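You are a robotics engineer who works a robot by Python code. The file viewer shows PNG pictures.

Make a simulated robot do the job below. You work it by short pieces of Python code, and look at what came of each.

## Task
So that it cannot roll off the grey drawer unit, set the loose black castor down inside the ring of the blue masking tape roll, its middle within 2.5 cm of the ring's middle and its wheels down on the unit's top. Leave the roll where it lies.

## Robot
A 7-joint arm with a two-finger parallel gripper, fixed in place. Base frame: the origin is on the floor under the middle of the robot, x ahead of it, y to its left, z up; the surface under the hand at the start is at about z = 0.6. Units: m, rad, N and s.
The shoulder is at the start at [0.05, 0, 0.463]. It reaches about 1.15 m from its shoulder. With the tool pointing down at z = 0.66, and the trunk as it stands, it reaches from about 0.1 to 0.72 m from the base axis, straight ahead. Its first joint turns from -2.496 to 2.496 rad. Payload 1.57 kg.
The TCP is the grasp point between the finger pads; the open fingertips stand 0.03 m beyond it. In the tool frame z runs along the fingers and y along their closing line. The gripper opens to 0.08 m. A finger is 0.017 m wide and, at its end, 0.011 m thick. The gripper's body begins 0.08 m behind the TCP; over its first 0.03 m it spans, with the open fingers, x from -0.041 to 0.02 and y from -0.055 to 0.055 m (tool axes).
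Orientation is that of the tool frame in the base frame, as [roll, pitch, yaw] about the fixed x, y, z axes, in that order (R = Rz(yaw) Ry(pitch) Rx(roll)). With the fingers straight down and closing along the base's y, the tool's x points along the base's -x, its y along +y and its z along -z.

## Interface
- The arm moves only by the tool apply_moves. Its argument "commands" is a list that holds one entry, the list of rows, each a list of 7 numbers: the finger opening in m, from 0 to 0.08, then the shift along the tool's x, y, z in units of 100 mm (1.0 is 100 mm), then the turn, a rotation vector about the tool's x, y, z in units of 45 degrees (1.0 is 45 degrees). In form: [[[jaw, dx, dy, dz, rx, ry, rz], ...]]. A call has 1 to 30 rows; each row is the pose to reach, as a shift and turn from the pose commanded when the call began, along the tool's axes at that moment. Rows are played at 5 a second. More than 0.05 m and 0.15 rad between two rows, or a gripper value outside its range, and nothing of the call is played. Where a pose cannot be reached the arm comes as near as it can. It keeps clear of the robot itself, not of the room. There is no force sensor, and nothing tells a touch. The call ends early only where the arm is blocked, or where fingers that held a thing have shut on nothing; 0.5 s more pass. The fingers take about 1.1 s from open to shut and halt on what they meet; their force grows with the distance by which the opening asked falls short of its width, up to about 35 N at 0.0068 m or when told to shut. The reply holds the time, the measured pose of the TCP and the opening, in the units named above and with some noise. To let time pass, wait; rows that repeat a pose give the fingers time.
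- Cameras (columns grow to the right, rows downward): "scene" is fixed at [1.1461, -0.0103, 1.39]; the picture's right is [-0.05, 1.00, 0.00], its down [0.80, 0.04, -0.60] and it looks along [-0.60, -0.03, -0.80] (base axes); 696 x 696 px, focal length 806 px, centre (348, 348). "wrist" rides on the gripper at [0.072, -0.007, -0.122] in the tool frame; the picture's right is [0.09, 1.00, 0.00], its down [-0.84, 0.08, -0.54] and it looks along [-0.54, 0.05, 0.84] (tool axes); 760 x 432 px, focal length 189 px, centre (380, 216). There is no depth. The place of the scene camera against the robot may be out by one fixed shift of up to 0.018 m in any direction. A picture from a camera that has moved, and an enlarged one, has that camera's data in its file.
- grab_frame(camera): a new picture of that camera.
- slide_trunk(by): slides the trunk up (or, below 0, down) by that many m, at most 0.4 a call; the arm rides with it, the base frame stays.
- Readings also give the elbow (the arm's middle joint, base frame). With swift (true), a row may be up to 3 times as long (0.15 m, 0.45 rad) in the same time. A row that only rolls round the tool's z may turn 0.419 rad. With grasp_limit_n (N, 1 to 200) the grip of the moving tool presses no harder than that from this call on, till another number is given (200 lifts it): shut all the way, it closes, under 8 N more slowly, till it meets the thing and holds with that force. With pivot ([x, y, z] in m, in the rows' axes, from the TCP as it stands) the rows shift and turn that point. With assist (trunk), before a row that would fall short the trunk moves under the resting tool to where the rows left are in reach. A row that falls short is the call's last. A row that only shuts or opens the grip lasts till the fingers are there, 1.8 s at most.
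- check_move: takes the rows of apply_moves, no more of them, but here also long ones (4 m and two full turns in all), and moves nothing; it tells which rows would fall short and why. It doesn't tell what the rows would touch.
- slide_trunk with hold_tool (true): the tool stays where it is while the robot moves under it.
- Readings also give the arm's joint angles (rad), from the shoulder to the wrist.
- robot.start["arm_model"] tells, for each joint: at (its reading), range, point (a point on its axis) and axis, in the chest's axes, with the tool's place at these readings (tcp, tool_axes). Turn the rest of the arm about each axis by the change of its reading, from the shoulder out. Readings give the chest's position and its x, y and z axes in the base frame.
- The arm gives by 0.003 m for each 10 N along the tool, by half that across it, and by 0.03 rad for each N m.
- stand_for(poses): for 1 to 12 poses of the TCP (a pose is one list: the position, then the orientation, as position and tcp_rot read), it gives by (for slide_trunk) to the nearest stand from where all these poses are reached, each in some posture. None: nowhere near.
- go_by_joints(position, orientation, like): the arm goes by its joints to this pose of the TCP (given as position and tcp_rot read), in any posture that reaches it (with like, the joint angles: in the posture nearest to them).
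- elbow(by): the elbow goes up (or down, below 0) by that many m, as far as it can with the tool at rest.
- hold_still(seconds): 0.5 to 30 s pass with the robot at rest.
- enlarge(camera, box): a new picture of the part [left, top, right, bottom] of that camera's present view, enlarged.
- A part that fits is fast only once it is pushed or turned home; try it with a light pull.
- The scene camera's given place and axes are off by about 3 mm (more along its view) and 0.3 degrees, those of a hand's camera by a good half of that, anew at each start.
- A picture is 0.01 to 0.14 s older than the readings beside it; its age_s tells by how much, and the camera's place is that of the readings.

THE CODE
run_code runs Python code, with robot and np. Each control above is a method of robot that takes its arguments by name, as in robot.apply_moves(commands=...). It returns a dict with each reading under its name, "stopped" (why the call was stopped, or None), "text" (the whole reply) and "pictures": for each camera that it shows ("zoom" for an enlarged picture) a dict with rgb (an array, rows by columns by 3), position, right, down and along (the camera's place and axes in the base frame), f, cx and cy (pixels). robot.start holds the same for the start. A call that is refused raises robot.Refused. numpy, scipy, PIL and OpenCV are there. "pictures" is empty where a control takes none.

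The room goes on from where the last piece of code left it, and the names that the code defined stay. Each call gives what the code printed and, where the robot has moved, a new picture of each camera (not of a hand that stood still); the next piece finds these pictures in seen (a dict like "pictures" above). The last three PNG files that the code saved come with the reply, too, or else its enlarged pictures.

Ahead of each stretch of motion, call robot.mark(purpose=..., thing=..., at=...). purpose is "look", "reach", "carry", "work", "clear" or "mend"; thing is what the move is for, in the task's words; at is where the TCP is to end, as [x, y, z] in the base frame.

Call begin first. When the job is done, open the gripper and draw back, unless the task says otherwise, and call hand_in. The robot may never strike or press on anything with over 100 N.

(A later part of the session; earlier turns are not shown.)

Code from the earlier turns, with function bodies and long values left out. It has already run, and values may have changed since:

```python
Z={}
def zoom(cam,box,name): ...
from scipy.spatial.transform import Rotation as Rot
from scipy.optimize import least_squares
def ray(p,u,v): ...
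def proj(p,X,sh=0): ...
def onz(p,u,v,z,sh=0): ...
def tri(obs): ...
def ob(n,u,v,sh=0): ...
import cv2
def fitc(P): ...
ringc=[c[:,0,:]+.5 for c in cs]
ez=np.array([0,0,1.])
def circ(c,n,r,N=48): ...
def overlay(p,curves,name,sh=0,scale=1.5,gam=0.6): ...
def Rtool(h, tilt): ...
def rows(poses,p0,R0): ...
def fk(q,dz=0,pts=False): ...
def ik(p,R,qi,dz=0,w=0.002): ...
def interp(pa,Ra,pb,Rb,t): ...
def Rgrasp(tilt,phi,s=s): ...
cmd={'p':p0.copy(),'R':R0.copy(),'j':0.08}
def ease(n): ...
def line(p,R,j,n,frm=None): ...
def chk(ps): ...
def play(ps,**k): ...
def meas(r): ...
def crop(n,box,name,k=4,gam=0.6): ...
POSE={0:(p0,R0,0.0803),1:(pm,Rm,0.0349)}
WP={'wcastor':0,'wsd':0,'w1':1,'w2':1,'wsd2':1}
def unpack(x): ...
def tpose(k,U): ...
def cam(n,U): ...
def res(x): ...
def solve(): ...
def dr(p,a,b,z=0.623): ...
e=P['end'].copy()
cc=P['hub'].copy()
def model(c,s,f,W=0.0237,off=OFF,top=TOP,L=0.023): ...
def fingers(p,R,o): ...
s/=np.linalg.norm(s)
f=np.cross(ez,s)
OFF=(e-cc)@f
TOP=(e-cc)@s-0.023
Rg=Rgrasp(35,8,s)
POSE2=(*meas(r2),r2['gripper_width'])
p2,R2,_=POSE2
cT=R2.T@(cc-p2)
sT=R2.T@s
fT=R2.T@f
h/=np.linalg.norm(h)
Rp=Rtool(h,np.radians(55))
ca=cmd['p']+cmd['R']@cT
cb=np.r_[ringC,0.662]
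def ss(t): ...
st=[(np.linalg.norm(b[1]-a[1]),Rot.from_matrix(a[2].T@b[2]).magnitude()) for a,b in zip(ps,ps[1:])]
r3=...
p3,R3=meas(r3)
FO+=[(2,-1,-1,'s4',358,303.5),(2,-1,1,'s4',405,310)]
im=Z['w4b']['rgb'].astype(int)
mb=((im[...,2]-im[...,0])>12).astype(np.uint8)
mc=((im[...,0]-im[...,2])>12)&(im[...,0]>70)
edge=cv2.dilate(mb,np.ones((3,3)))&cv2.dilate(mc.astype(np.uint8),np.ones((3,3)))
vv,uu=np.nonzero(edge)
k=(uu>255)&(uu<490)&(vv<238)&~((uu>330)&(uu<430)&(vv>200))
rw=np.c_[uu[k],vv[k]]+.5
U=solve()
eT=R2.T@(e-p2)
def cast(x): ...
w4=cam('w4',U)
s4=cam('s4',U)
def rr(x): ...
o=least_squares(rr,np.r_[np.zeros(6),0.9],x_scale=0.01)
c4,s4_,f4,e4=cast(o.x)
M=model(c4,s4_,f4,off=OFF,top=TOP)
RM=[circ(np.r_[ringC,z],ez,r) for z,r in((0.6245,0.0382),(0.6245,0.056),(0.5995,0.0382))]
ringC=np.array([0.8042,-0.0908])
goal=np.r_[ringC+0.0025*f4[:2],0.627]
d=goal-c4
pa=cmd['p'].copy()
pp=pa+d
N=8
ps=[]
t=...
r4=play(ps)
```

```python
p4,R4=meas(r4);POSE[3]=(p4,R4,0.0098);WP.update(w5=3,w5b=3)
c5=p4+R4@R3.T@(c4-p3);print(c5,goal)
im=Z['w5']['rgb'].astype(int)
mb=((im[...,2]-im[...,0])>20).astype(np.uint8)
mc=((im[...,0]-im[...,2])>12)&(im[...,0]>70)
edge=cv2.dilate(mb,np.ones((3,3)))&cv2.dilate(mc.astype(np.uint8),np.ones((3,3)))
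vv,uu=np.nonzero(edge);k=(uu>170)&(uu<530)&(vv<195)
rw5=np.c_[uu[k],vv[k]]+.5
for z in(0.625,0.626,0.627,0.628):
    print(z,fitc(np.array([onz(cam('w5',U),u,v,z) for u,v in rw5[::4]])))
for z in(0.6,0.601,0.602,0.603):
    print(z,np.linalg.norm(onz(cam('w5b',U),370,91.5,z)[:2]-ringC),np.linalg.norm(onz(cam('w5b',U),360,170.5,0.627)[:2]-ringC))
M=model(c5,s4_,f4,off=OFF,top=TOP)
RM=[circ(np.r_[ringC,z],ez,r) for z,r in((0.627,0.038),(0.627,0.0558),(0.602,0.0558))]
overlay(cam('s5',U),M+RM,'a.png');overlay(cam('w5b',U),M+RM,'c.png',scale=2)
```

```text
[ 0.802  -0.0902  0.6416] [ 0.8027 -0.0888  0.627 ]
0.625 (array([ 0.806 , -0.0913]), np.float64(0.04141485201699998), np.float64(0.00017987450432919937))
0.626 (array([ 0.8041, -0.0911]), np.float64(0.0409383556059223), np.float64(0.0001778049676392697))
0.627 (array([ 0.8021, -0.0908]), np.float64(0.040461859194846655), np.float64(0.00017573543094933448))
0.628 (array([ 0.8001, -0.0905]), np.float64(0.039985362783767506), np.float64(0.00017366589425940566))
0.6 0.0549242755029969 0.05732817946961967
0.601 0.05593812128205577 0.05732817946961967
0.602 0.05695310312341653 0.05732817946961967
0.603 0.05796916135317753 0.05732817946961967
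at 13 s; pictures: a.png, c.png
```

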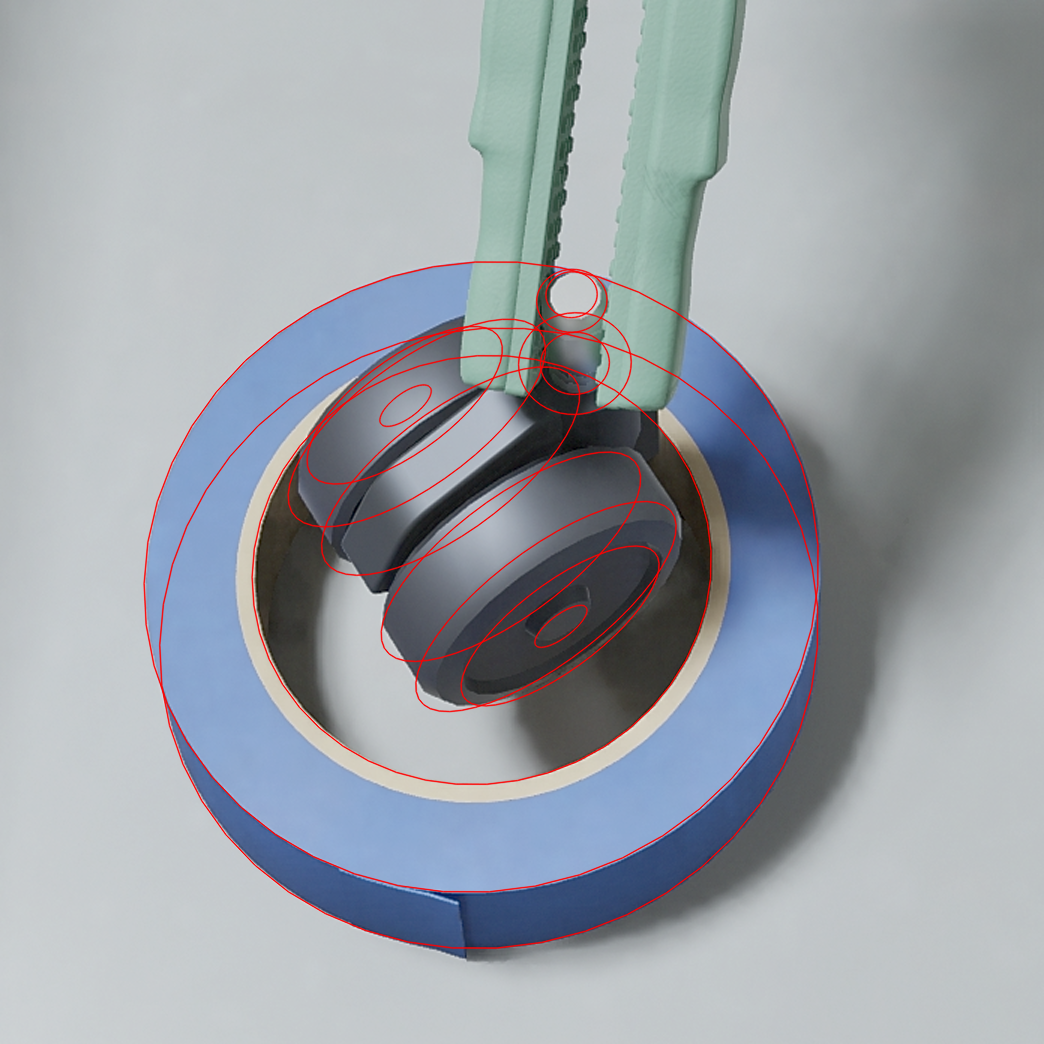

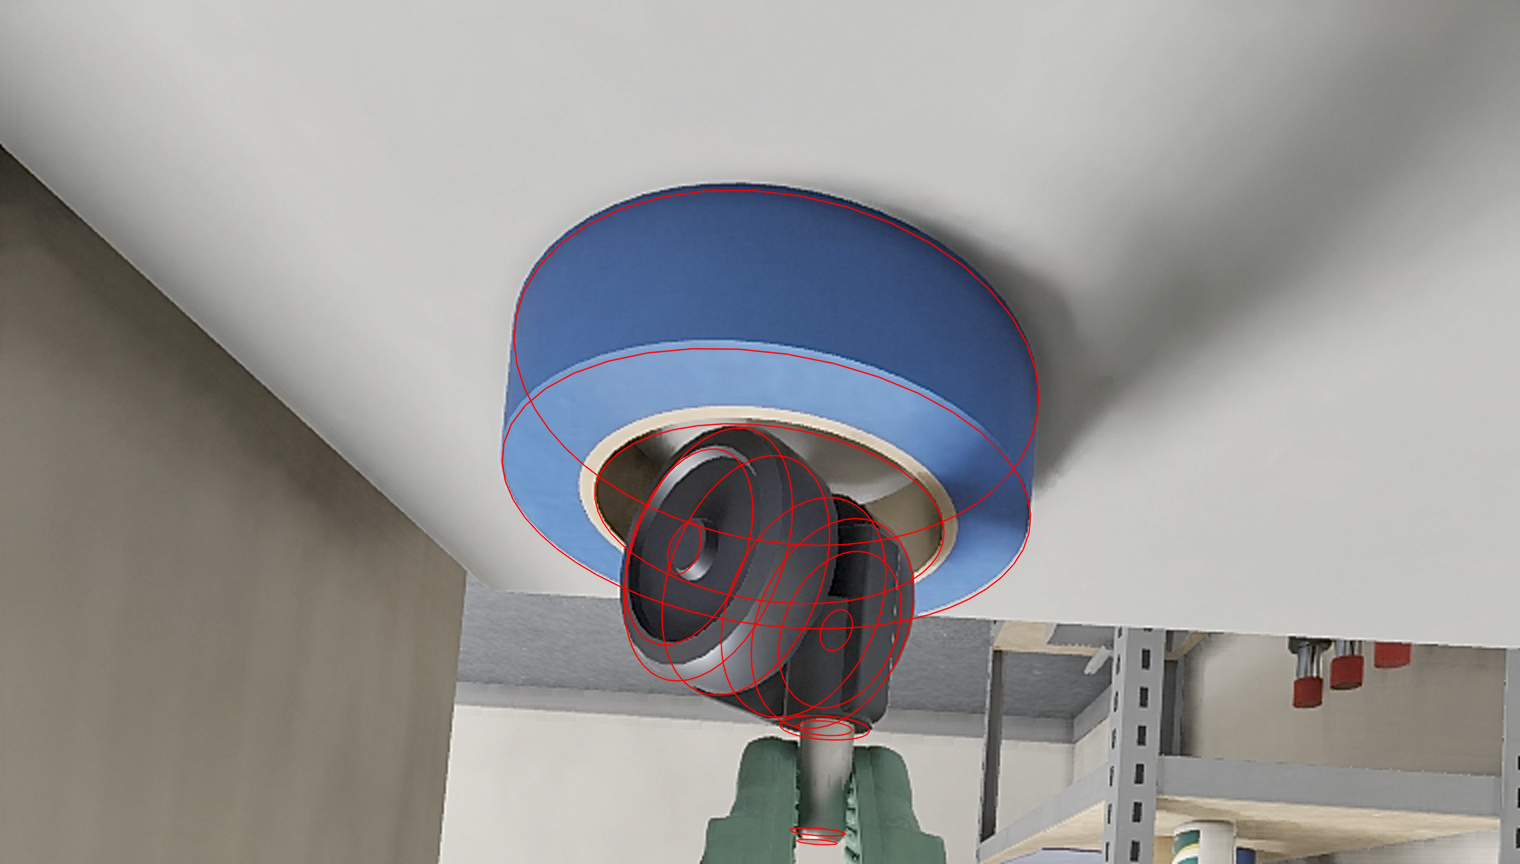

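```python
pp=cmd['p']+[0.0003,0.001,-0.0157]
robot.mark(purpose='carry',thing='black castor',at=[float(x) for x in pp])
r5=play(line(pp,Rp,0.0,5))
zoom('wrist',[270,88,481,208],'w6');zoom('scene',[212,440,382,610],'s6')
p5,R5=meas(r5);print(p5+R5@R3.T@(c4-p3))
def shift(a,b,box,m=40):
    l,t,r,bb=box;A=cv2.cvtColor(Z[a]['rgb'],cv2.COLOR_RGB2GRAY);B=cv2.cvtColor(Z[b]['rgb'],cv2.COLOR_RGB2GRAY)
    Rr=cv2.matchTemplate(B[t-m:bb+m,l-m:r+m],A[t:bb,l:r],cv2.TM_CCOEFF_NORMED);_,mx,_,lc=cv2.minMaxLoc(Rr)
    return lc[0]-m,lc[1]-m,round(mx,2)
print('hub in wrist',shift('w5','w6',(255,130,315,200)),'fingers',shift('s5','s6',(310,60,480,160)),'stem',shift('s5','s6',(365,178,402,215)),'hub',shift('s5','s6',(340,380,405,435)))
```

```text
time: 14.7
position: [0.7744, -0.0704, 0.6826]
tcp_rot: [-3.141, 0.957, 3.044]
gripper_width: 0.0098
joint angles: [0.091, 0.14, 0.009, 0.415, -0.07, 0.035, 0.054]
elbow: [0.3575, -0.0354, 0.9472]
joints allow a turn about the tool's z of: [4.014, -4.014]
trunk travel left (down, up): [-0.183, 0.027]
chest position: [0.0009, 0.0011, 0.5468]
chest axes: [[1.0, 0.0, -0.002], [0.0, 1.0, -0.0007], [0.002, 0.0007, 1.0]] 
stopped None 
err [-0.0006  0.0007  0.0007] [-0.      0.003   0.0021]
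[ 0.8021 -0.088   0.6257]
hub in wrist (0, 0, 0.99) fingers (10, 31, 0.94) stem (10, 30, 0.96) hub (10, 27, 0.87)
at 15 s; pictures: scene, wrist, 038_zoom.png, 039_zoom.png
```

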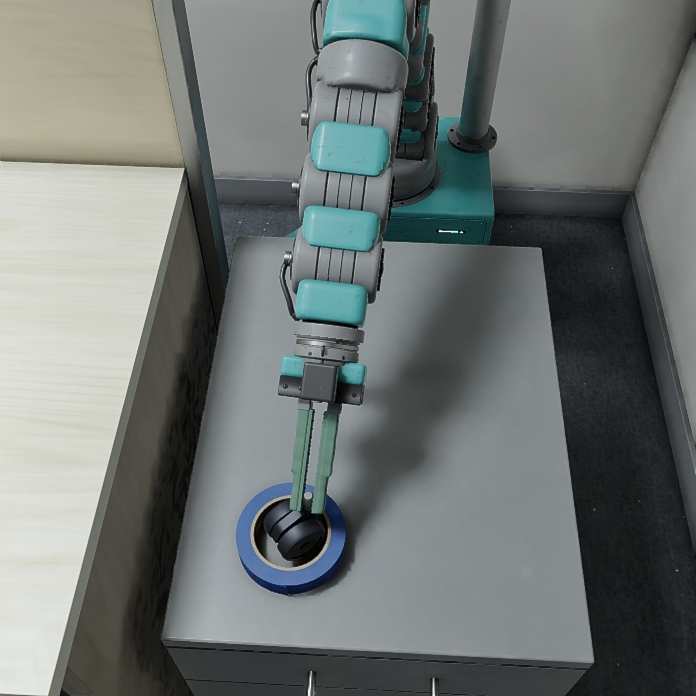

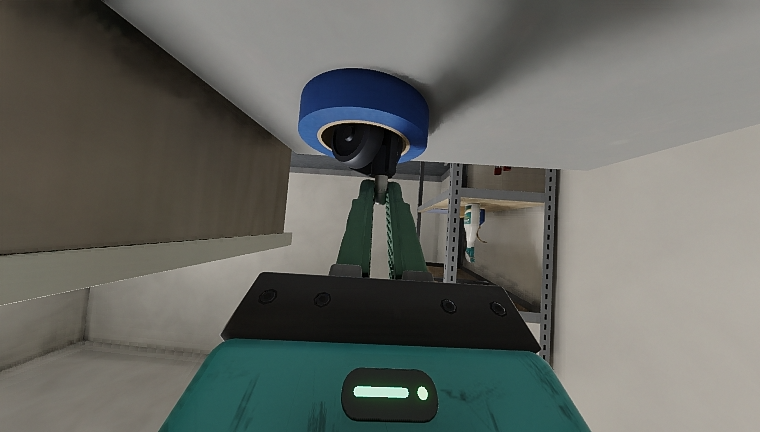

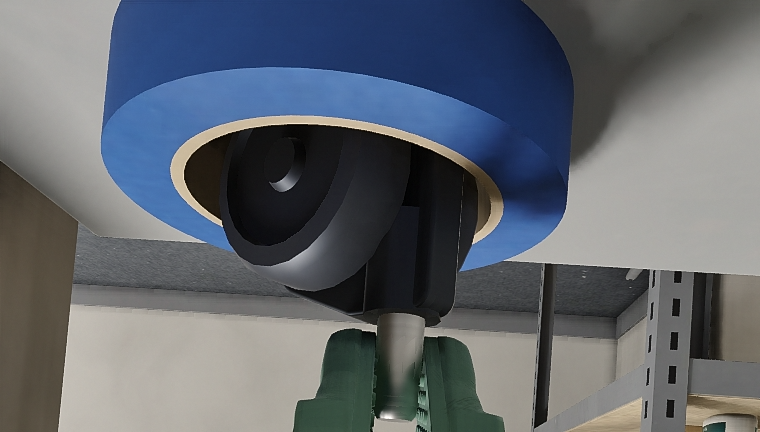

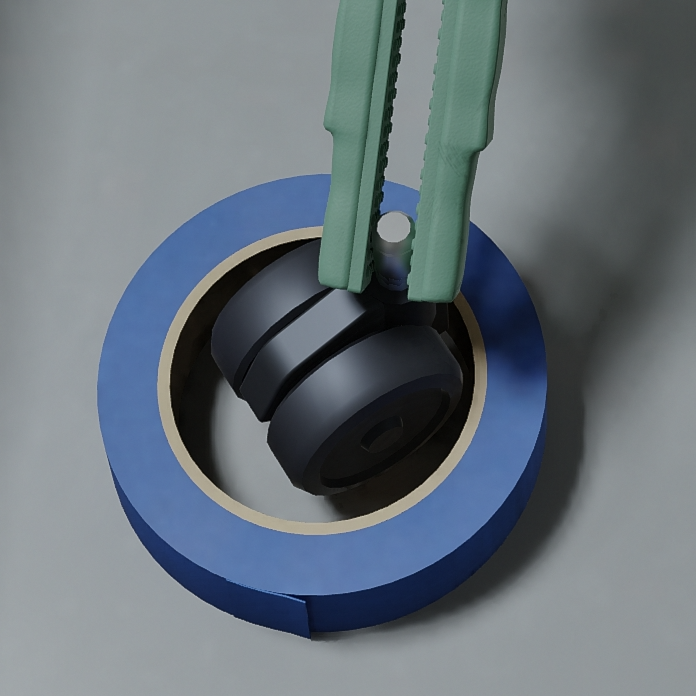

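```python
pp=cmd['p']+[0,0,-0.0012]
pout=pp-0.06*Rp[:,2]+0.06*ez
robot.mark(purpose='clear',thing='black castor',at=[float(x) for x in pout])
r6=play([(0.0,pp,Rp)]+[(j,pp,Rp) for j in(0.016,0.026,0.06)])
zoom('wrist',[270,88,481,208],'w7');zoom('scene',[212,440,382,610],'s7');
```

```text
time: 17.7
position: [0.7753, -0.0721, 0.6808]
tcp_rot: [-3.133, 0.958, 3.05]
gripper_width: 0.0601
joint angles: [0.093, 0.14, 0.007, 0.417, -0.07, 0.033, 0.056]
elbow: [0.3595, -0.0344, 0.9495]
joints allow a turn about the tool's z of: [4.014, -4.014]
trunk travel left (down, up): [-0.183, 0.027]
chest position: [0.0009, 0.0011, 0.5468]
chest axes: [[1.0, 0.0, -0.002], [0.0, 1.0, -0.0007], [0.002, 0.0007, 1.0]] 
stopped None 
err [ 0.0003 -0.001   0.0001] [-0.0047  0.0024  0.0015]
at 18 s; pictures: scene, wrist, 042_zoom.png, 043_zoom.png
```

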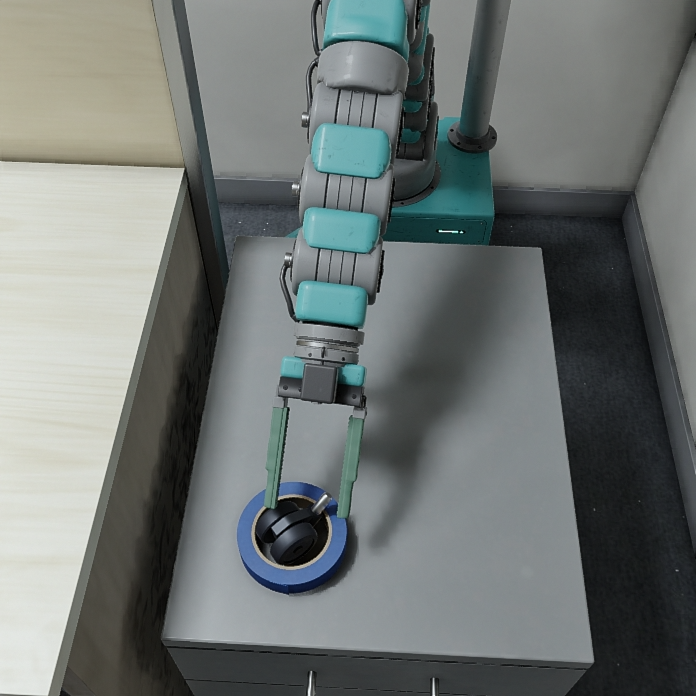

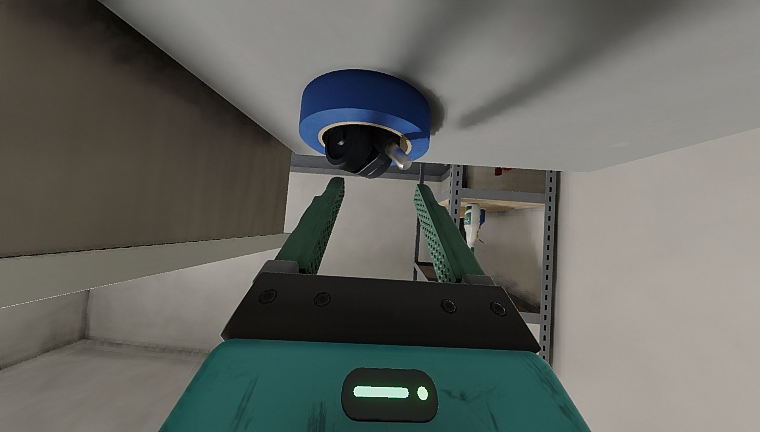

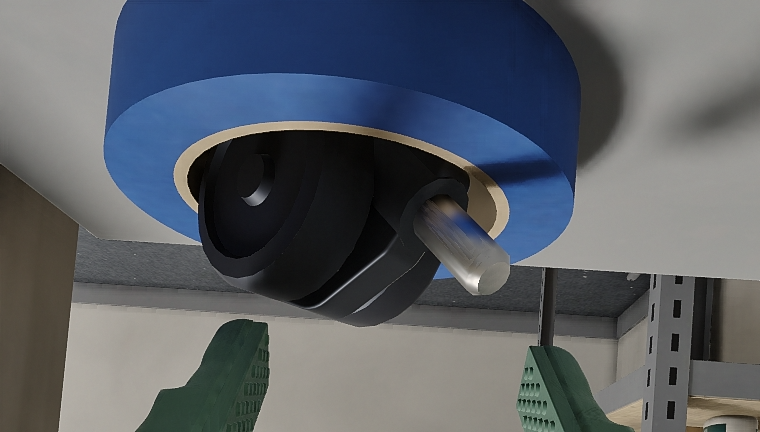

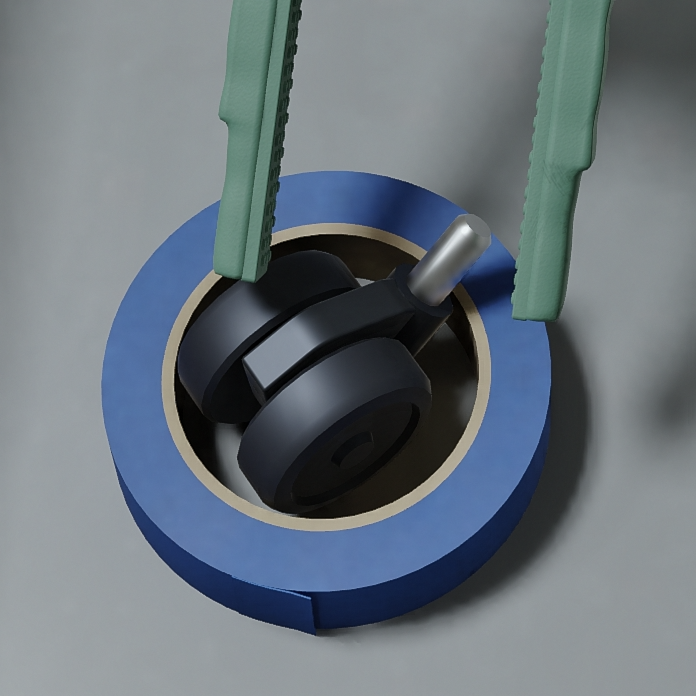

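```python
p6,R6=meas(r6);POSE[4]=(p6,R6,0.06);WP.update(w7=4)
w7=cam('w7',U);s7=cam('s7',U)
def cast2(x):
    Q=Rot.from_rotvec(x[3:6]).as_matrix();s_=Q@s4_;f_=Q@f4;c=x[:3]
    return c,s_,f_,c+(0.023+TOP)*s_+OFF*f_
def rr2(x):
    c,s_,f_,e_=cast2(x);n=np.cross(s_,f_)
    return np.r_[proj(w7,c+0.0237*n)-[250,176],proj(s7,c-0.0237*n)-[356,456],proj(s7,e_)-[475,226],proj(w7,e_)-[493,279]]
o=least_squares(rr2,np.r_[ringC,0.626,np.cross(s4_,f4)*0.7],x_scale=0.01);print(o.fun)
c7,s7_,f7,e7=cast2(o.x);print('centre',c7,'stem',s7_,'axle',np.cross(s7_,f7),e7)
M=model(c7,s7_,f7,off=OFF,top=TOP)
overlay(s7,M+RM,'a.png');overlay(w7,M+RM,'c.png',scale=2)
```

```text
[-0.4073 -0.1248 -0.177   0.8973 -0.9219 -0.7439  1.2365  0.1739]
centre [ 0.805  -0.0958  0.6244] stem [-0.4214  0.5665  0.7081] axle [-0.7704 -0.6356  0.0501] [ 0.7726 -0.0545  0.6502]
at 18 s; pictures: a.png, c.png
```

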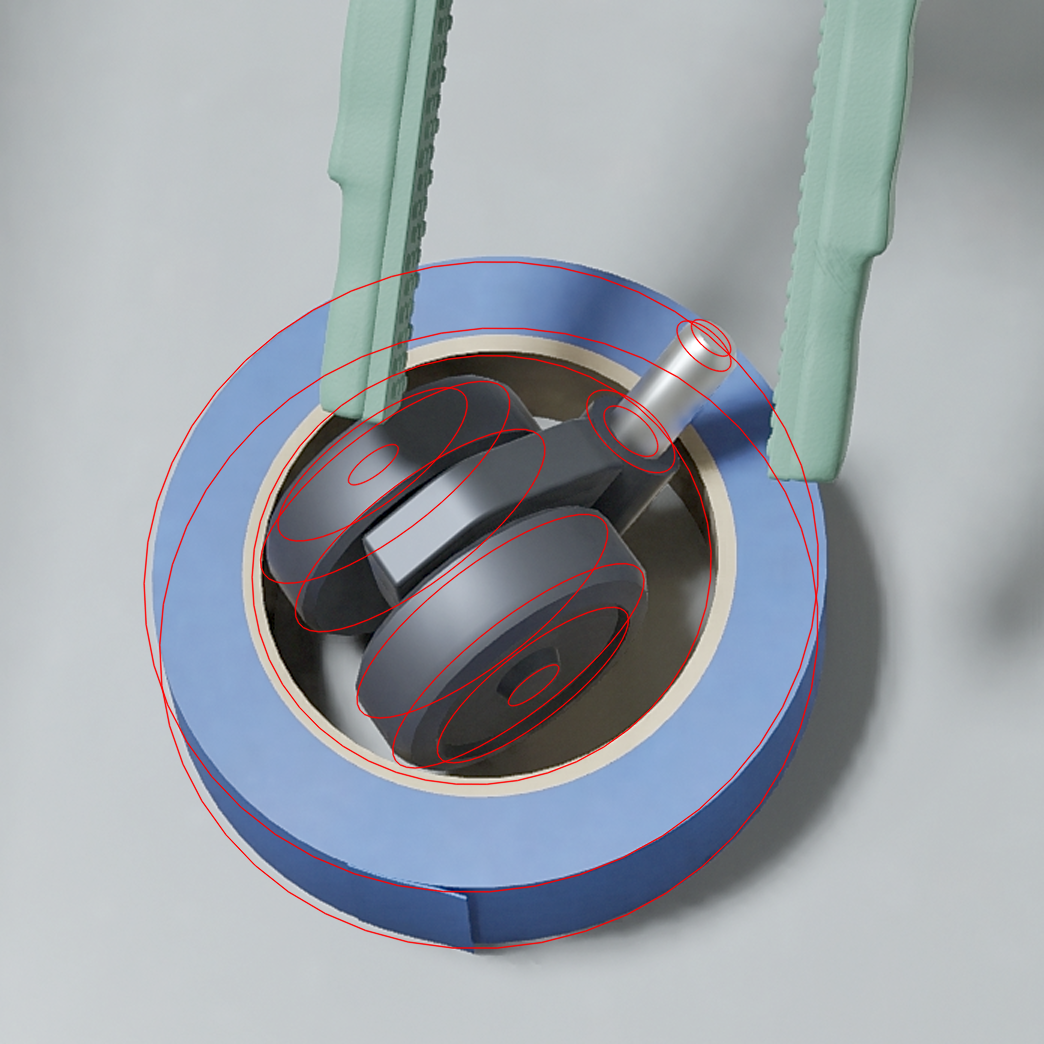

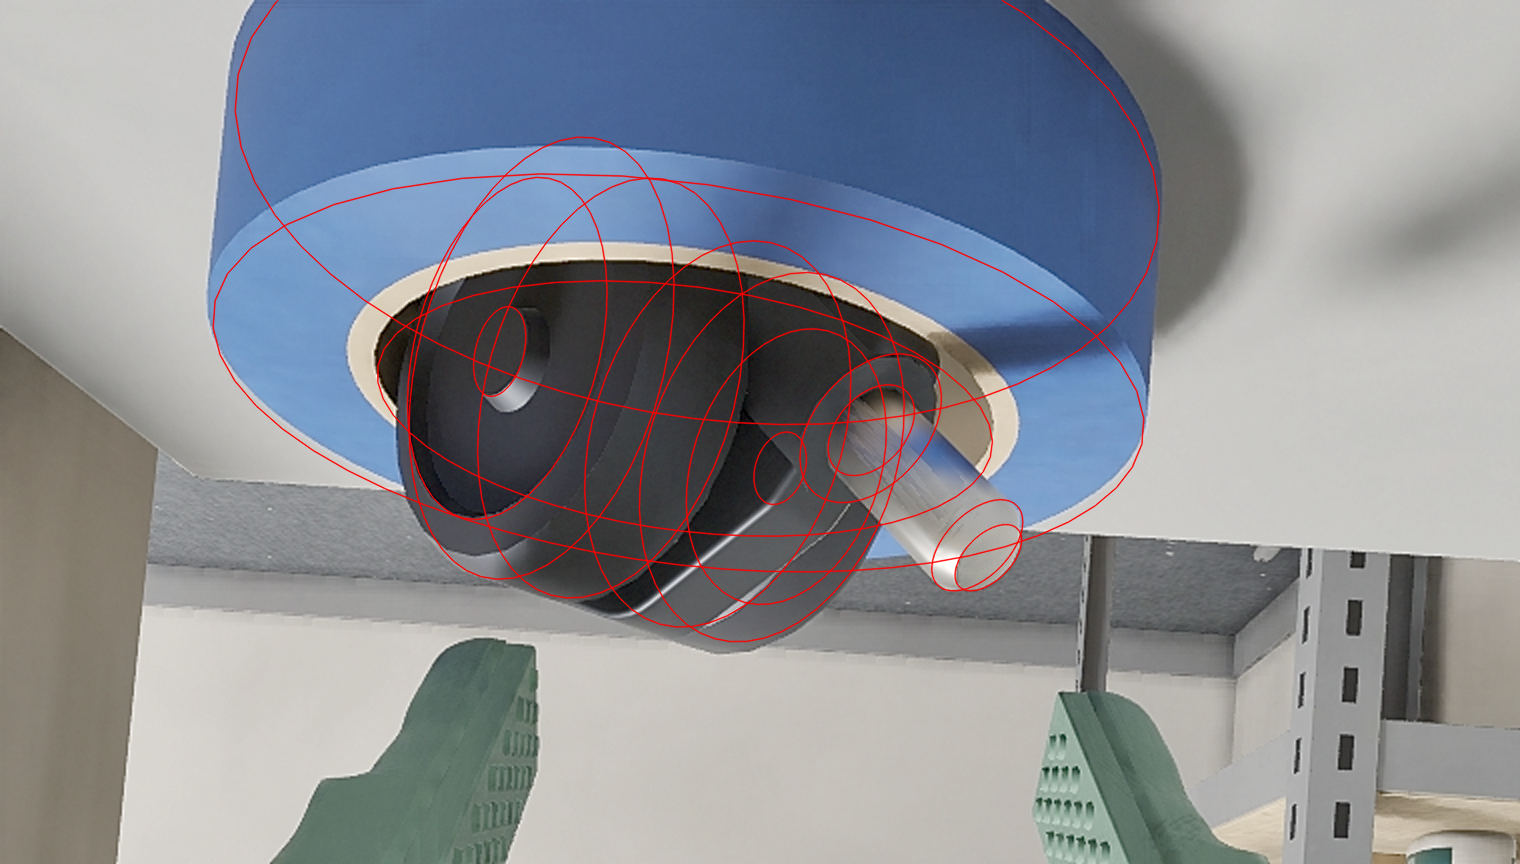

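```python
ps=line(pout,Rp,0.08,7);t=chk(ps);print(t)
if 'would fall short' not in t:
    robot.mark(purpose='clear',thing='black castor',at=[float(x) for x in pout])
    r7=play(ps)
    zoom('scene',[212,440,382,610],'s8');zoom('wrist',[270,10,481,130],'w8')
    print('stem',shift('s7','s8',(440,205,500,270)),'hub',shift('s7','s8',(320,420,385,480)),'ring vs before',shift('s4','s8',(270,570,340,645)))
```

```text
every row is in reach
time: 19.6
position: [0.7257, -0.0666, 0.7759]
tcp_rot: [-3.141, 0.959, 3.046]
gripper_width: 0.0799
joint angles: [0.084, 0.079, 0.017, 0.408, -0.073, 0.106, 0.044]
elbow: [0.2904, -0.0295, 1.003]
joints allow a turn about the tool's z of: [3.665, -3.665]
trunk travel left (down, up): [-0.183, 0.027]
chest position: [0.0006, 0.0011, 0.5468]
chest axes: [[1.0, 0.0, -0.0015], [0.0, 1.0, -0.0007], [0.0015, 0.0007, 1.0]] 
stopped None 
err [-0.0004 -0.0004  0.0007] [-0.0002  0.001   0.0041]
stem (-1, 1, 0.88) hub (0, 0, 0.99) ring vs before (4, -4, 0.99)
at 20 s; pictures: scene, wrist, 047_zoom.png, 048_zoom.png
```

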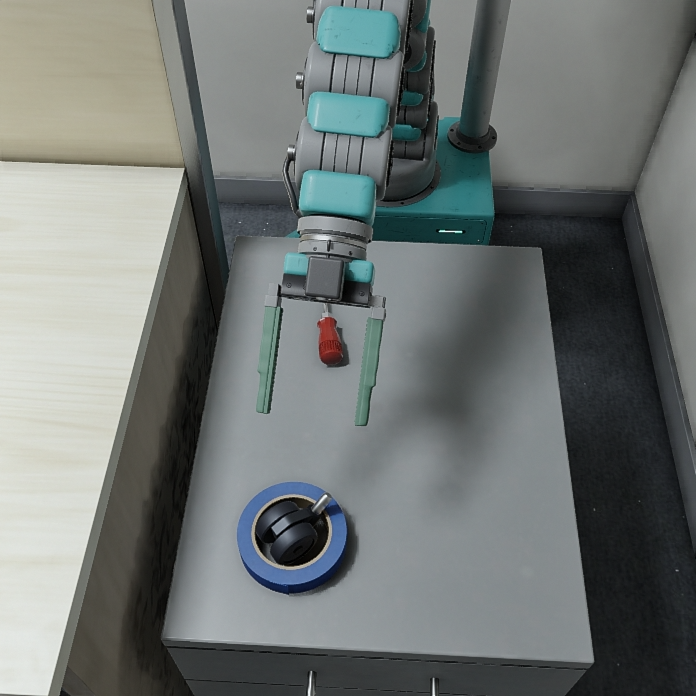

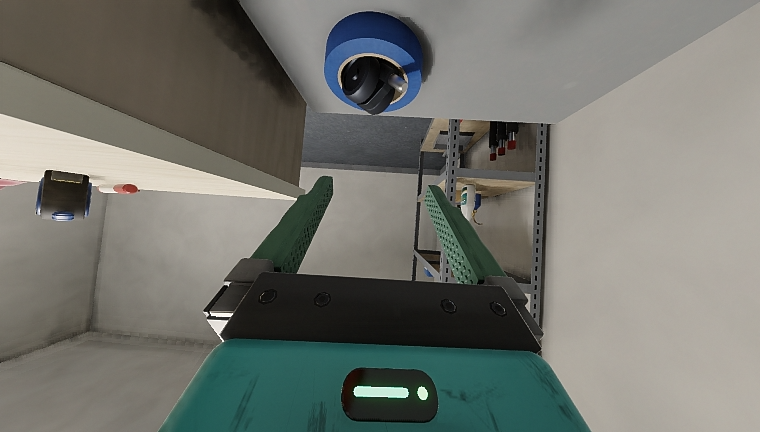

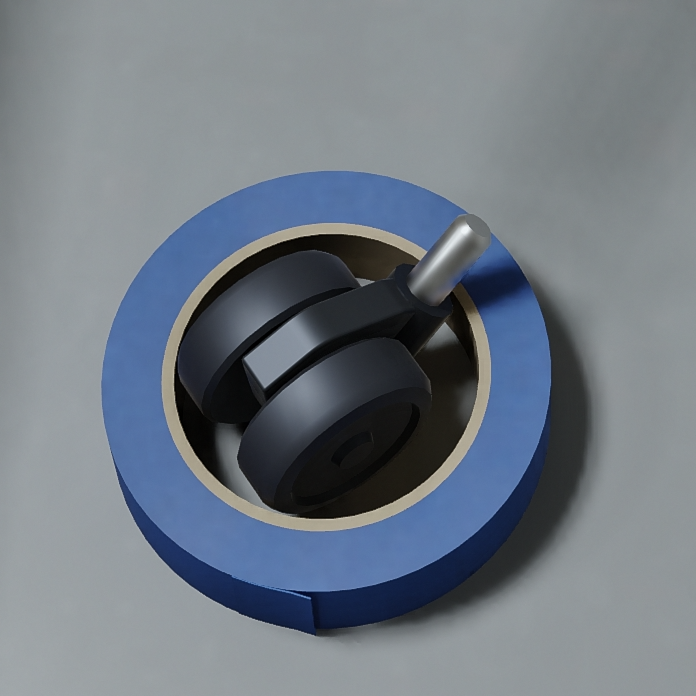

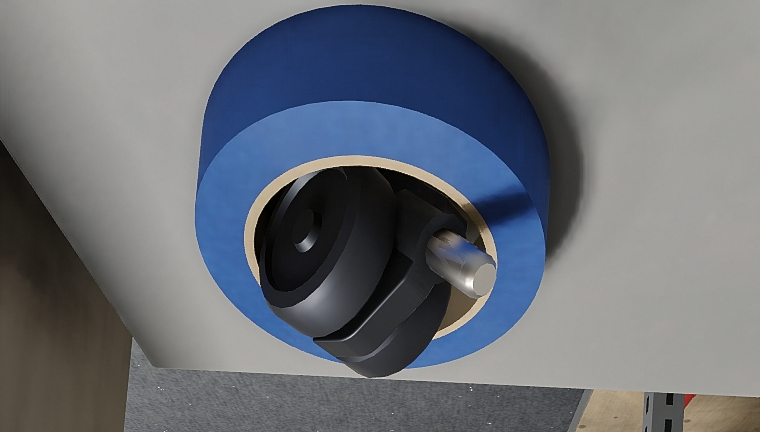

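Request:
hand_in()

```text
Handed in.
```

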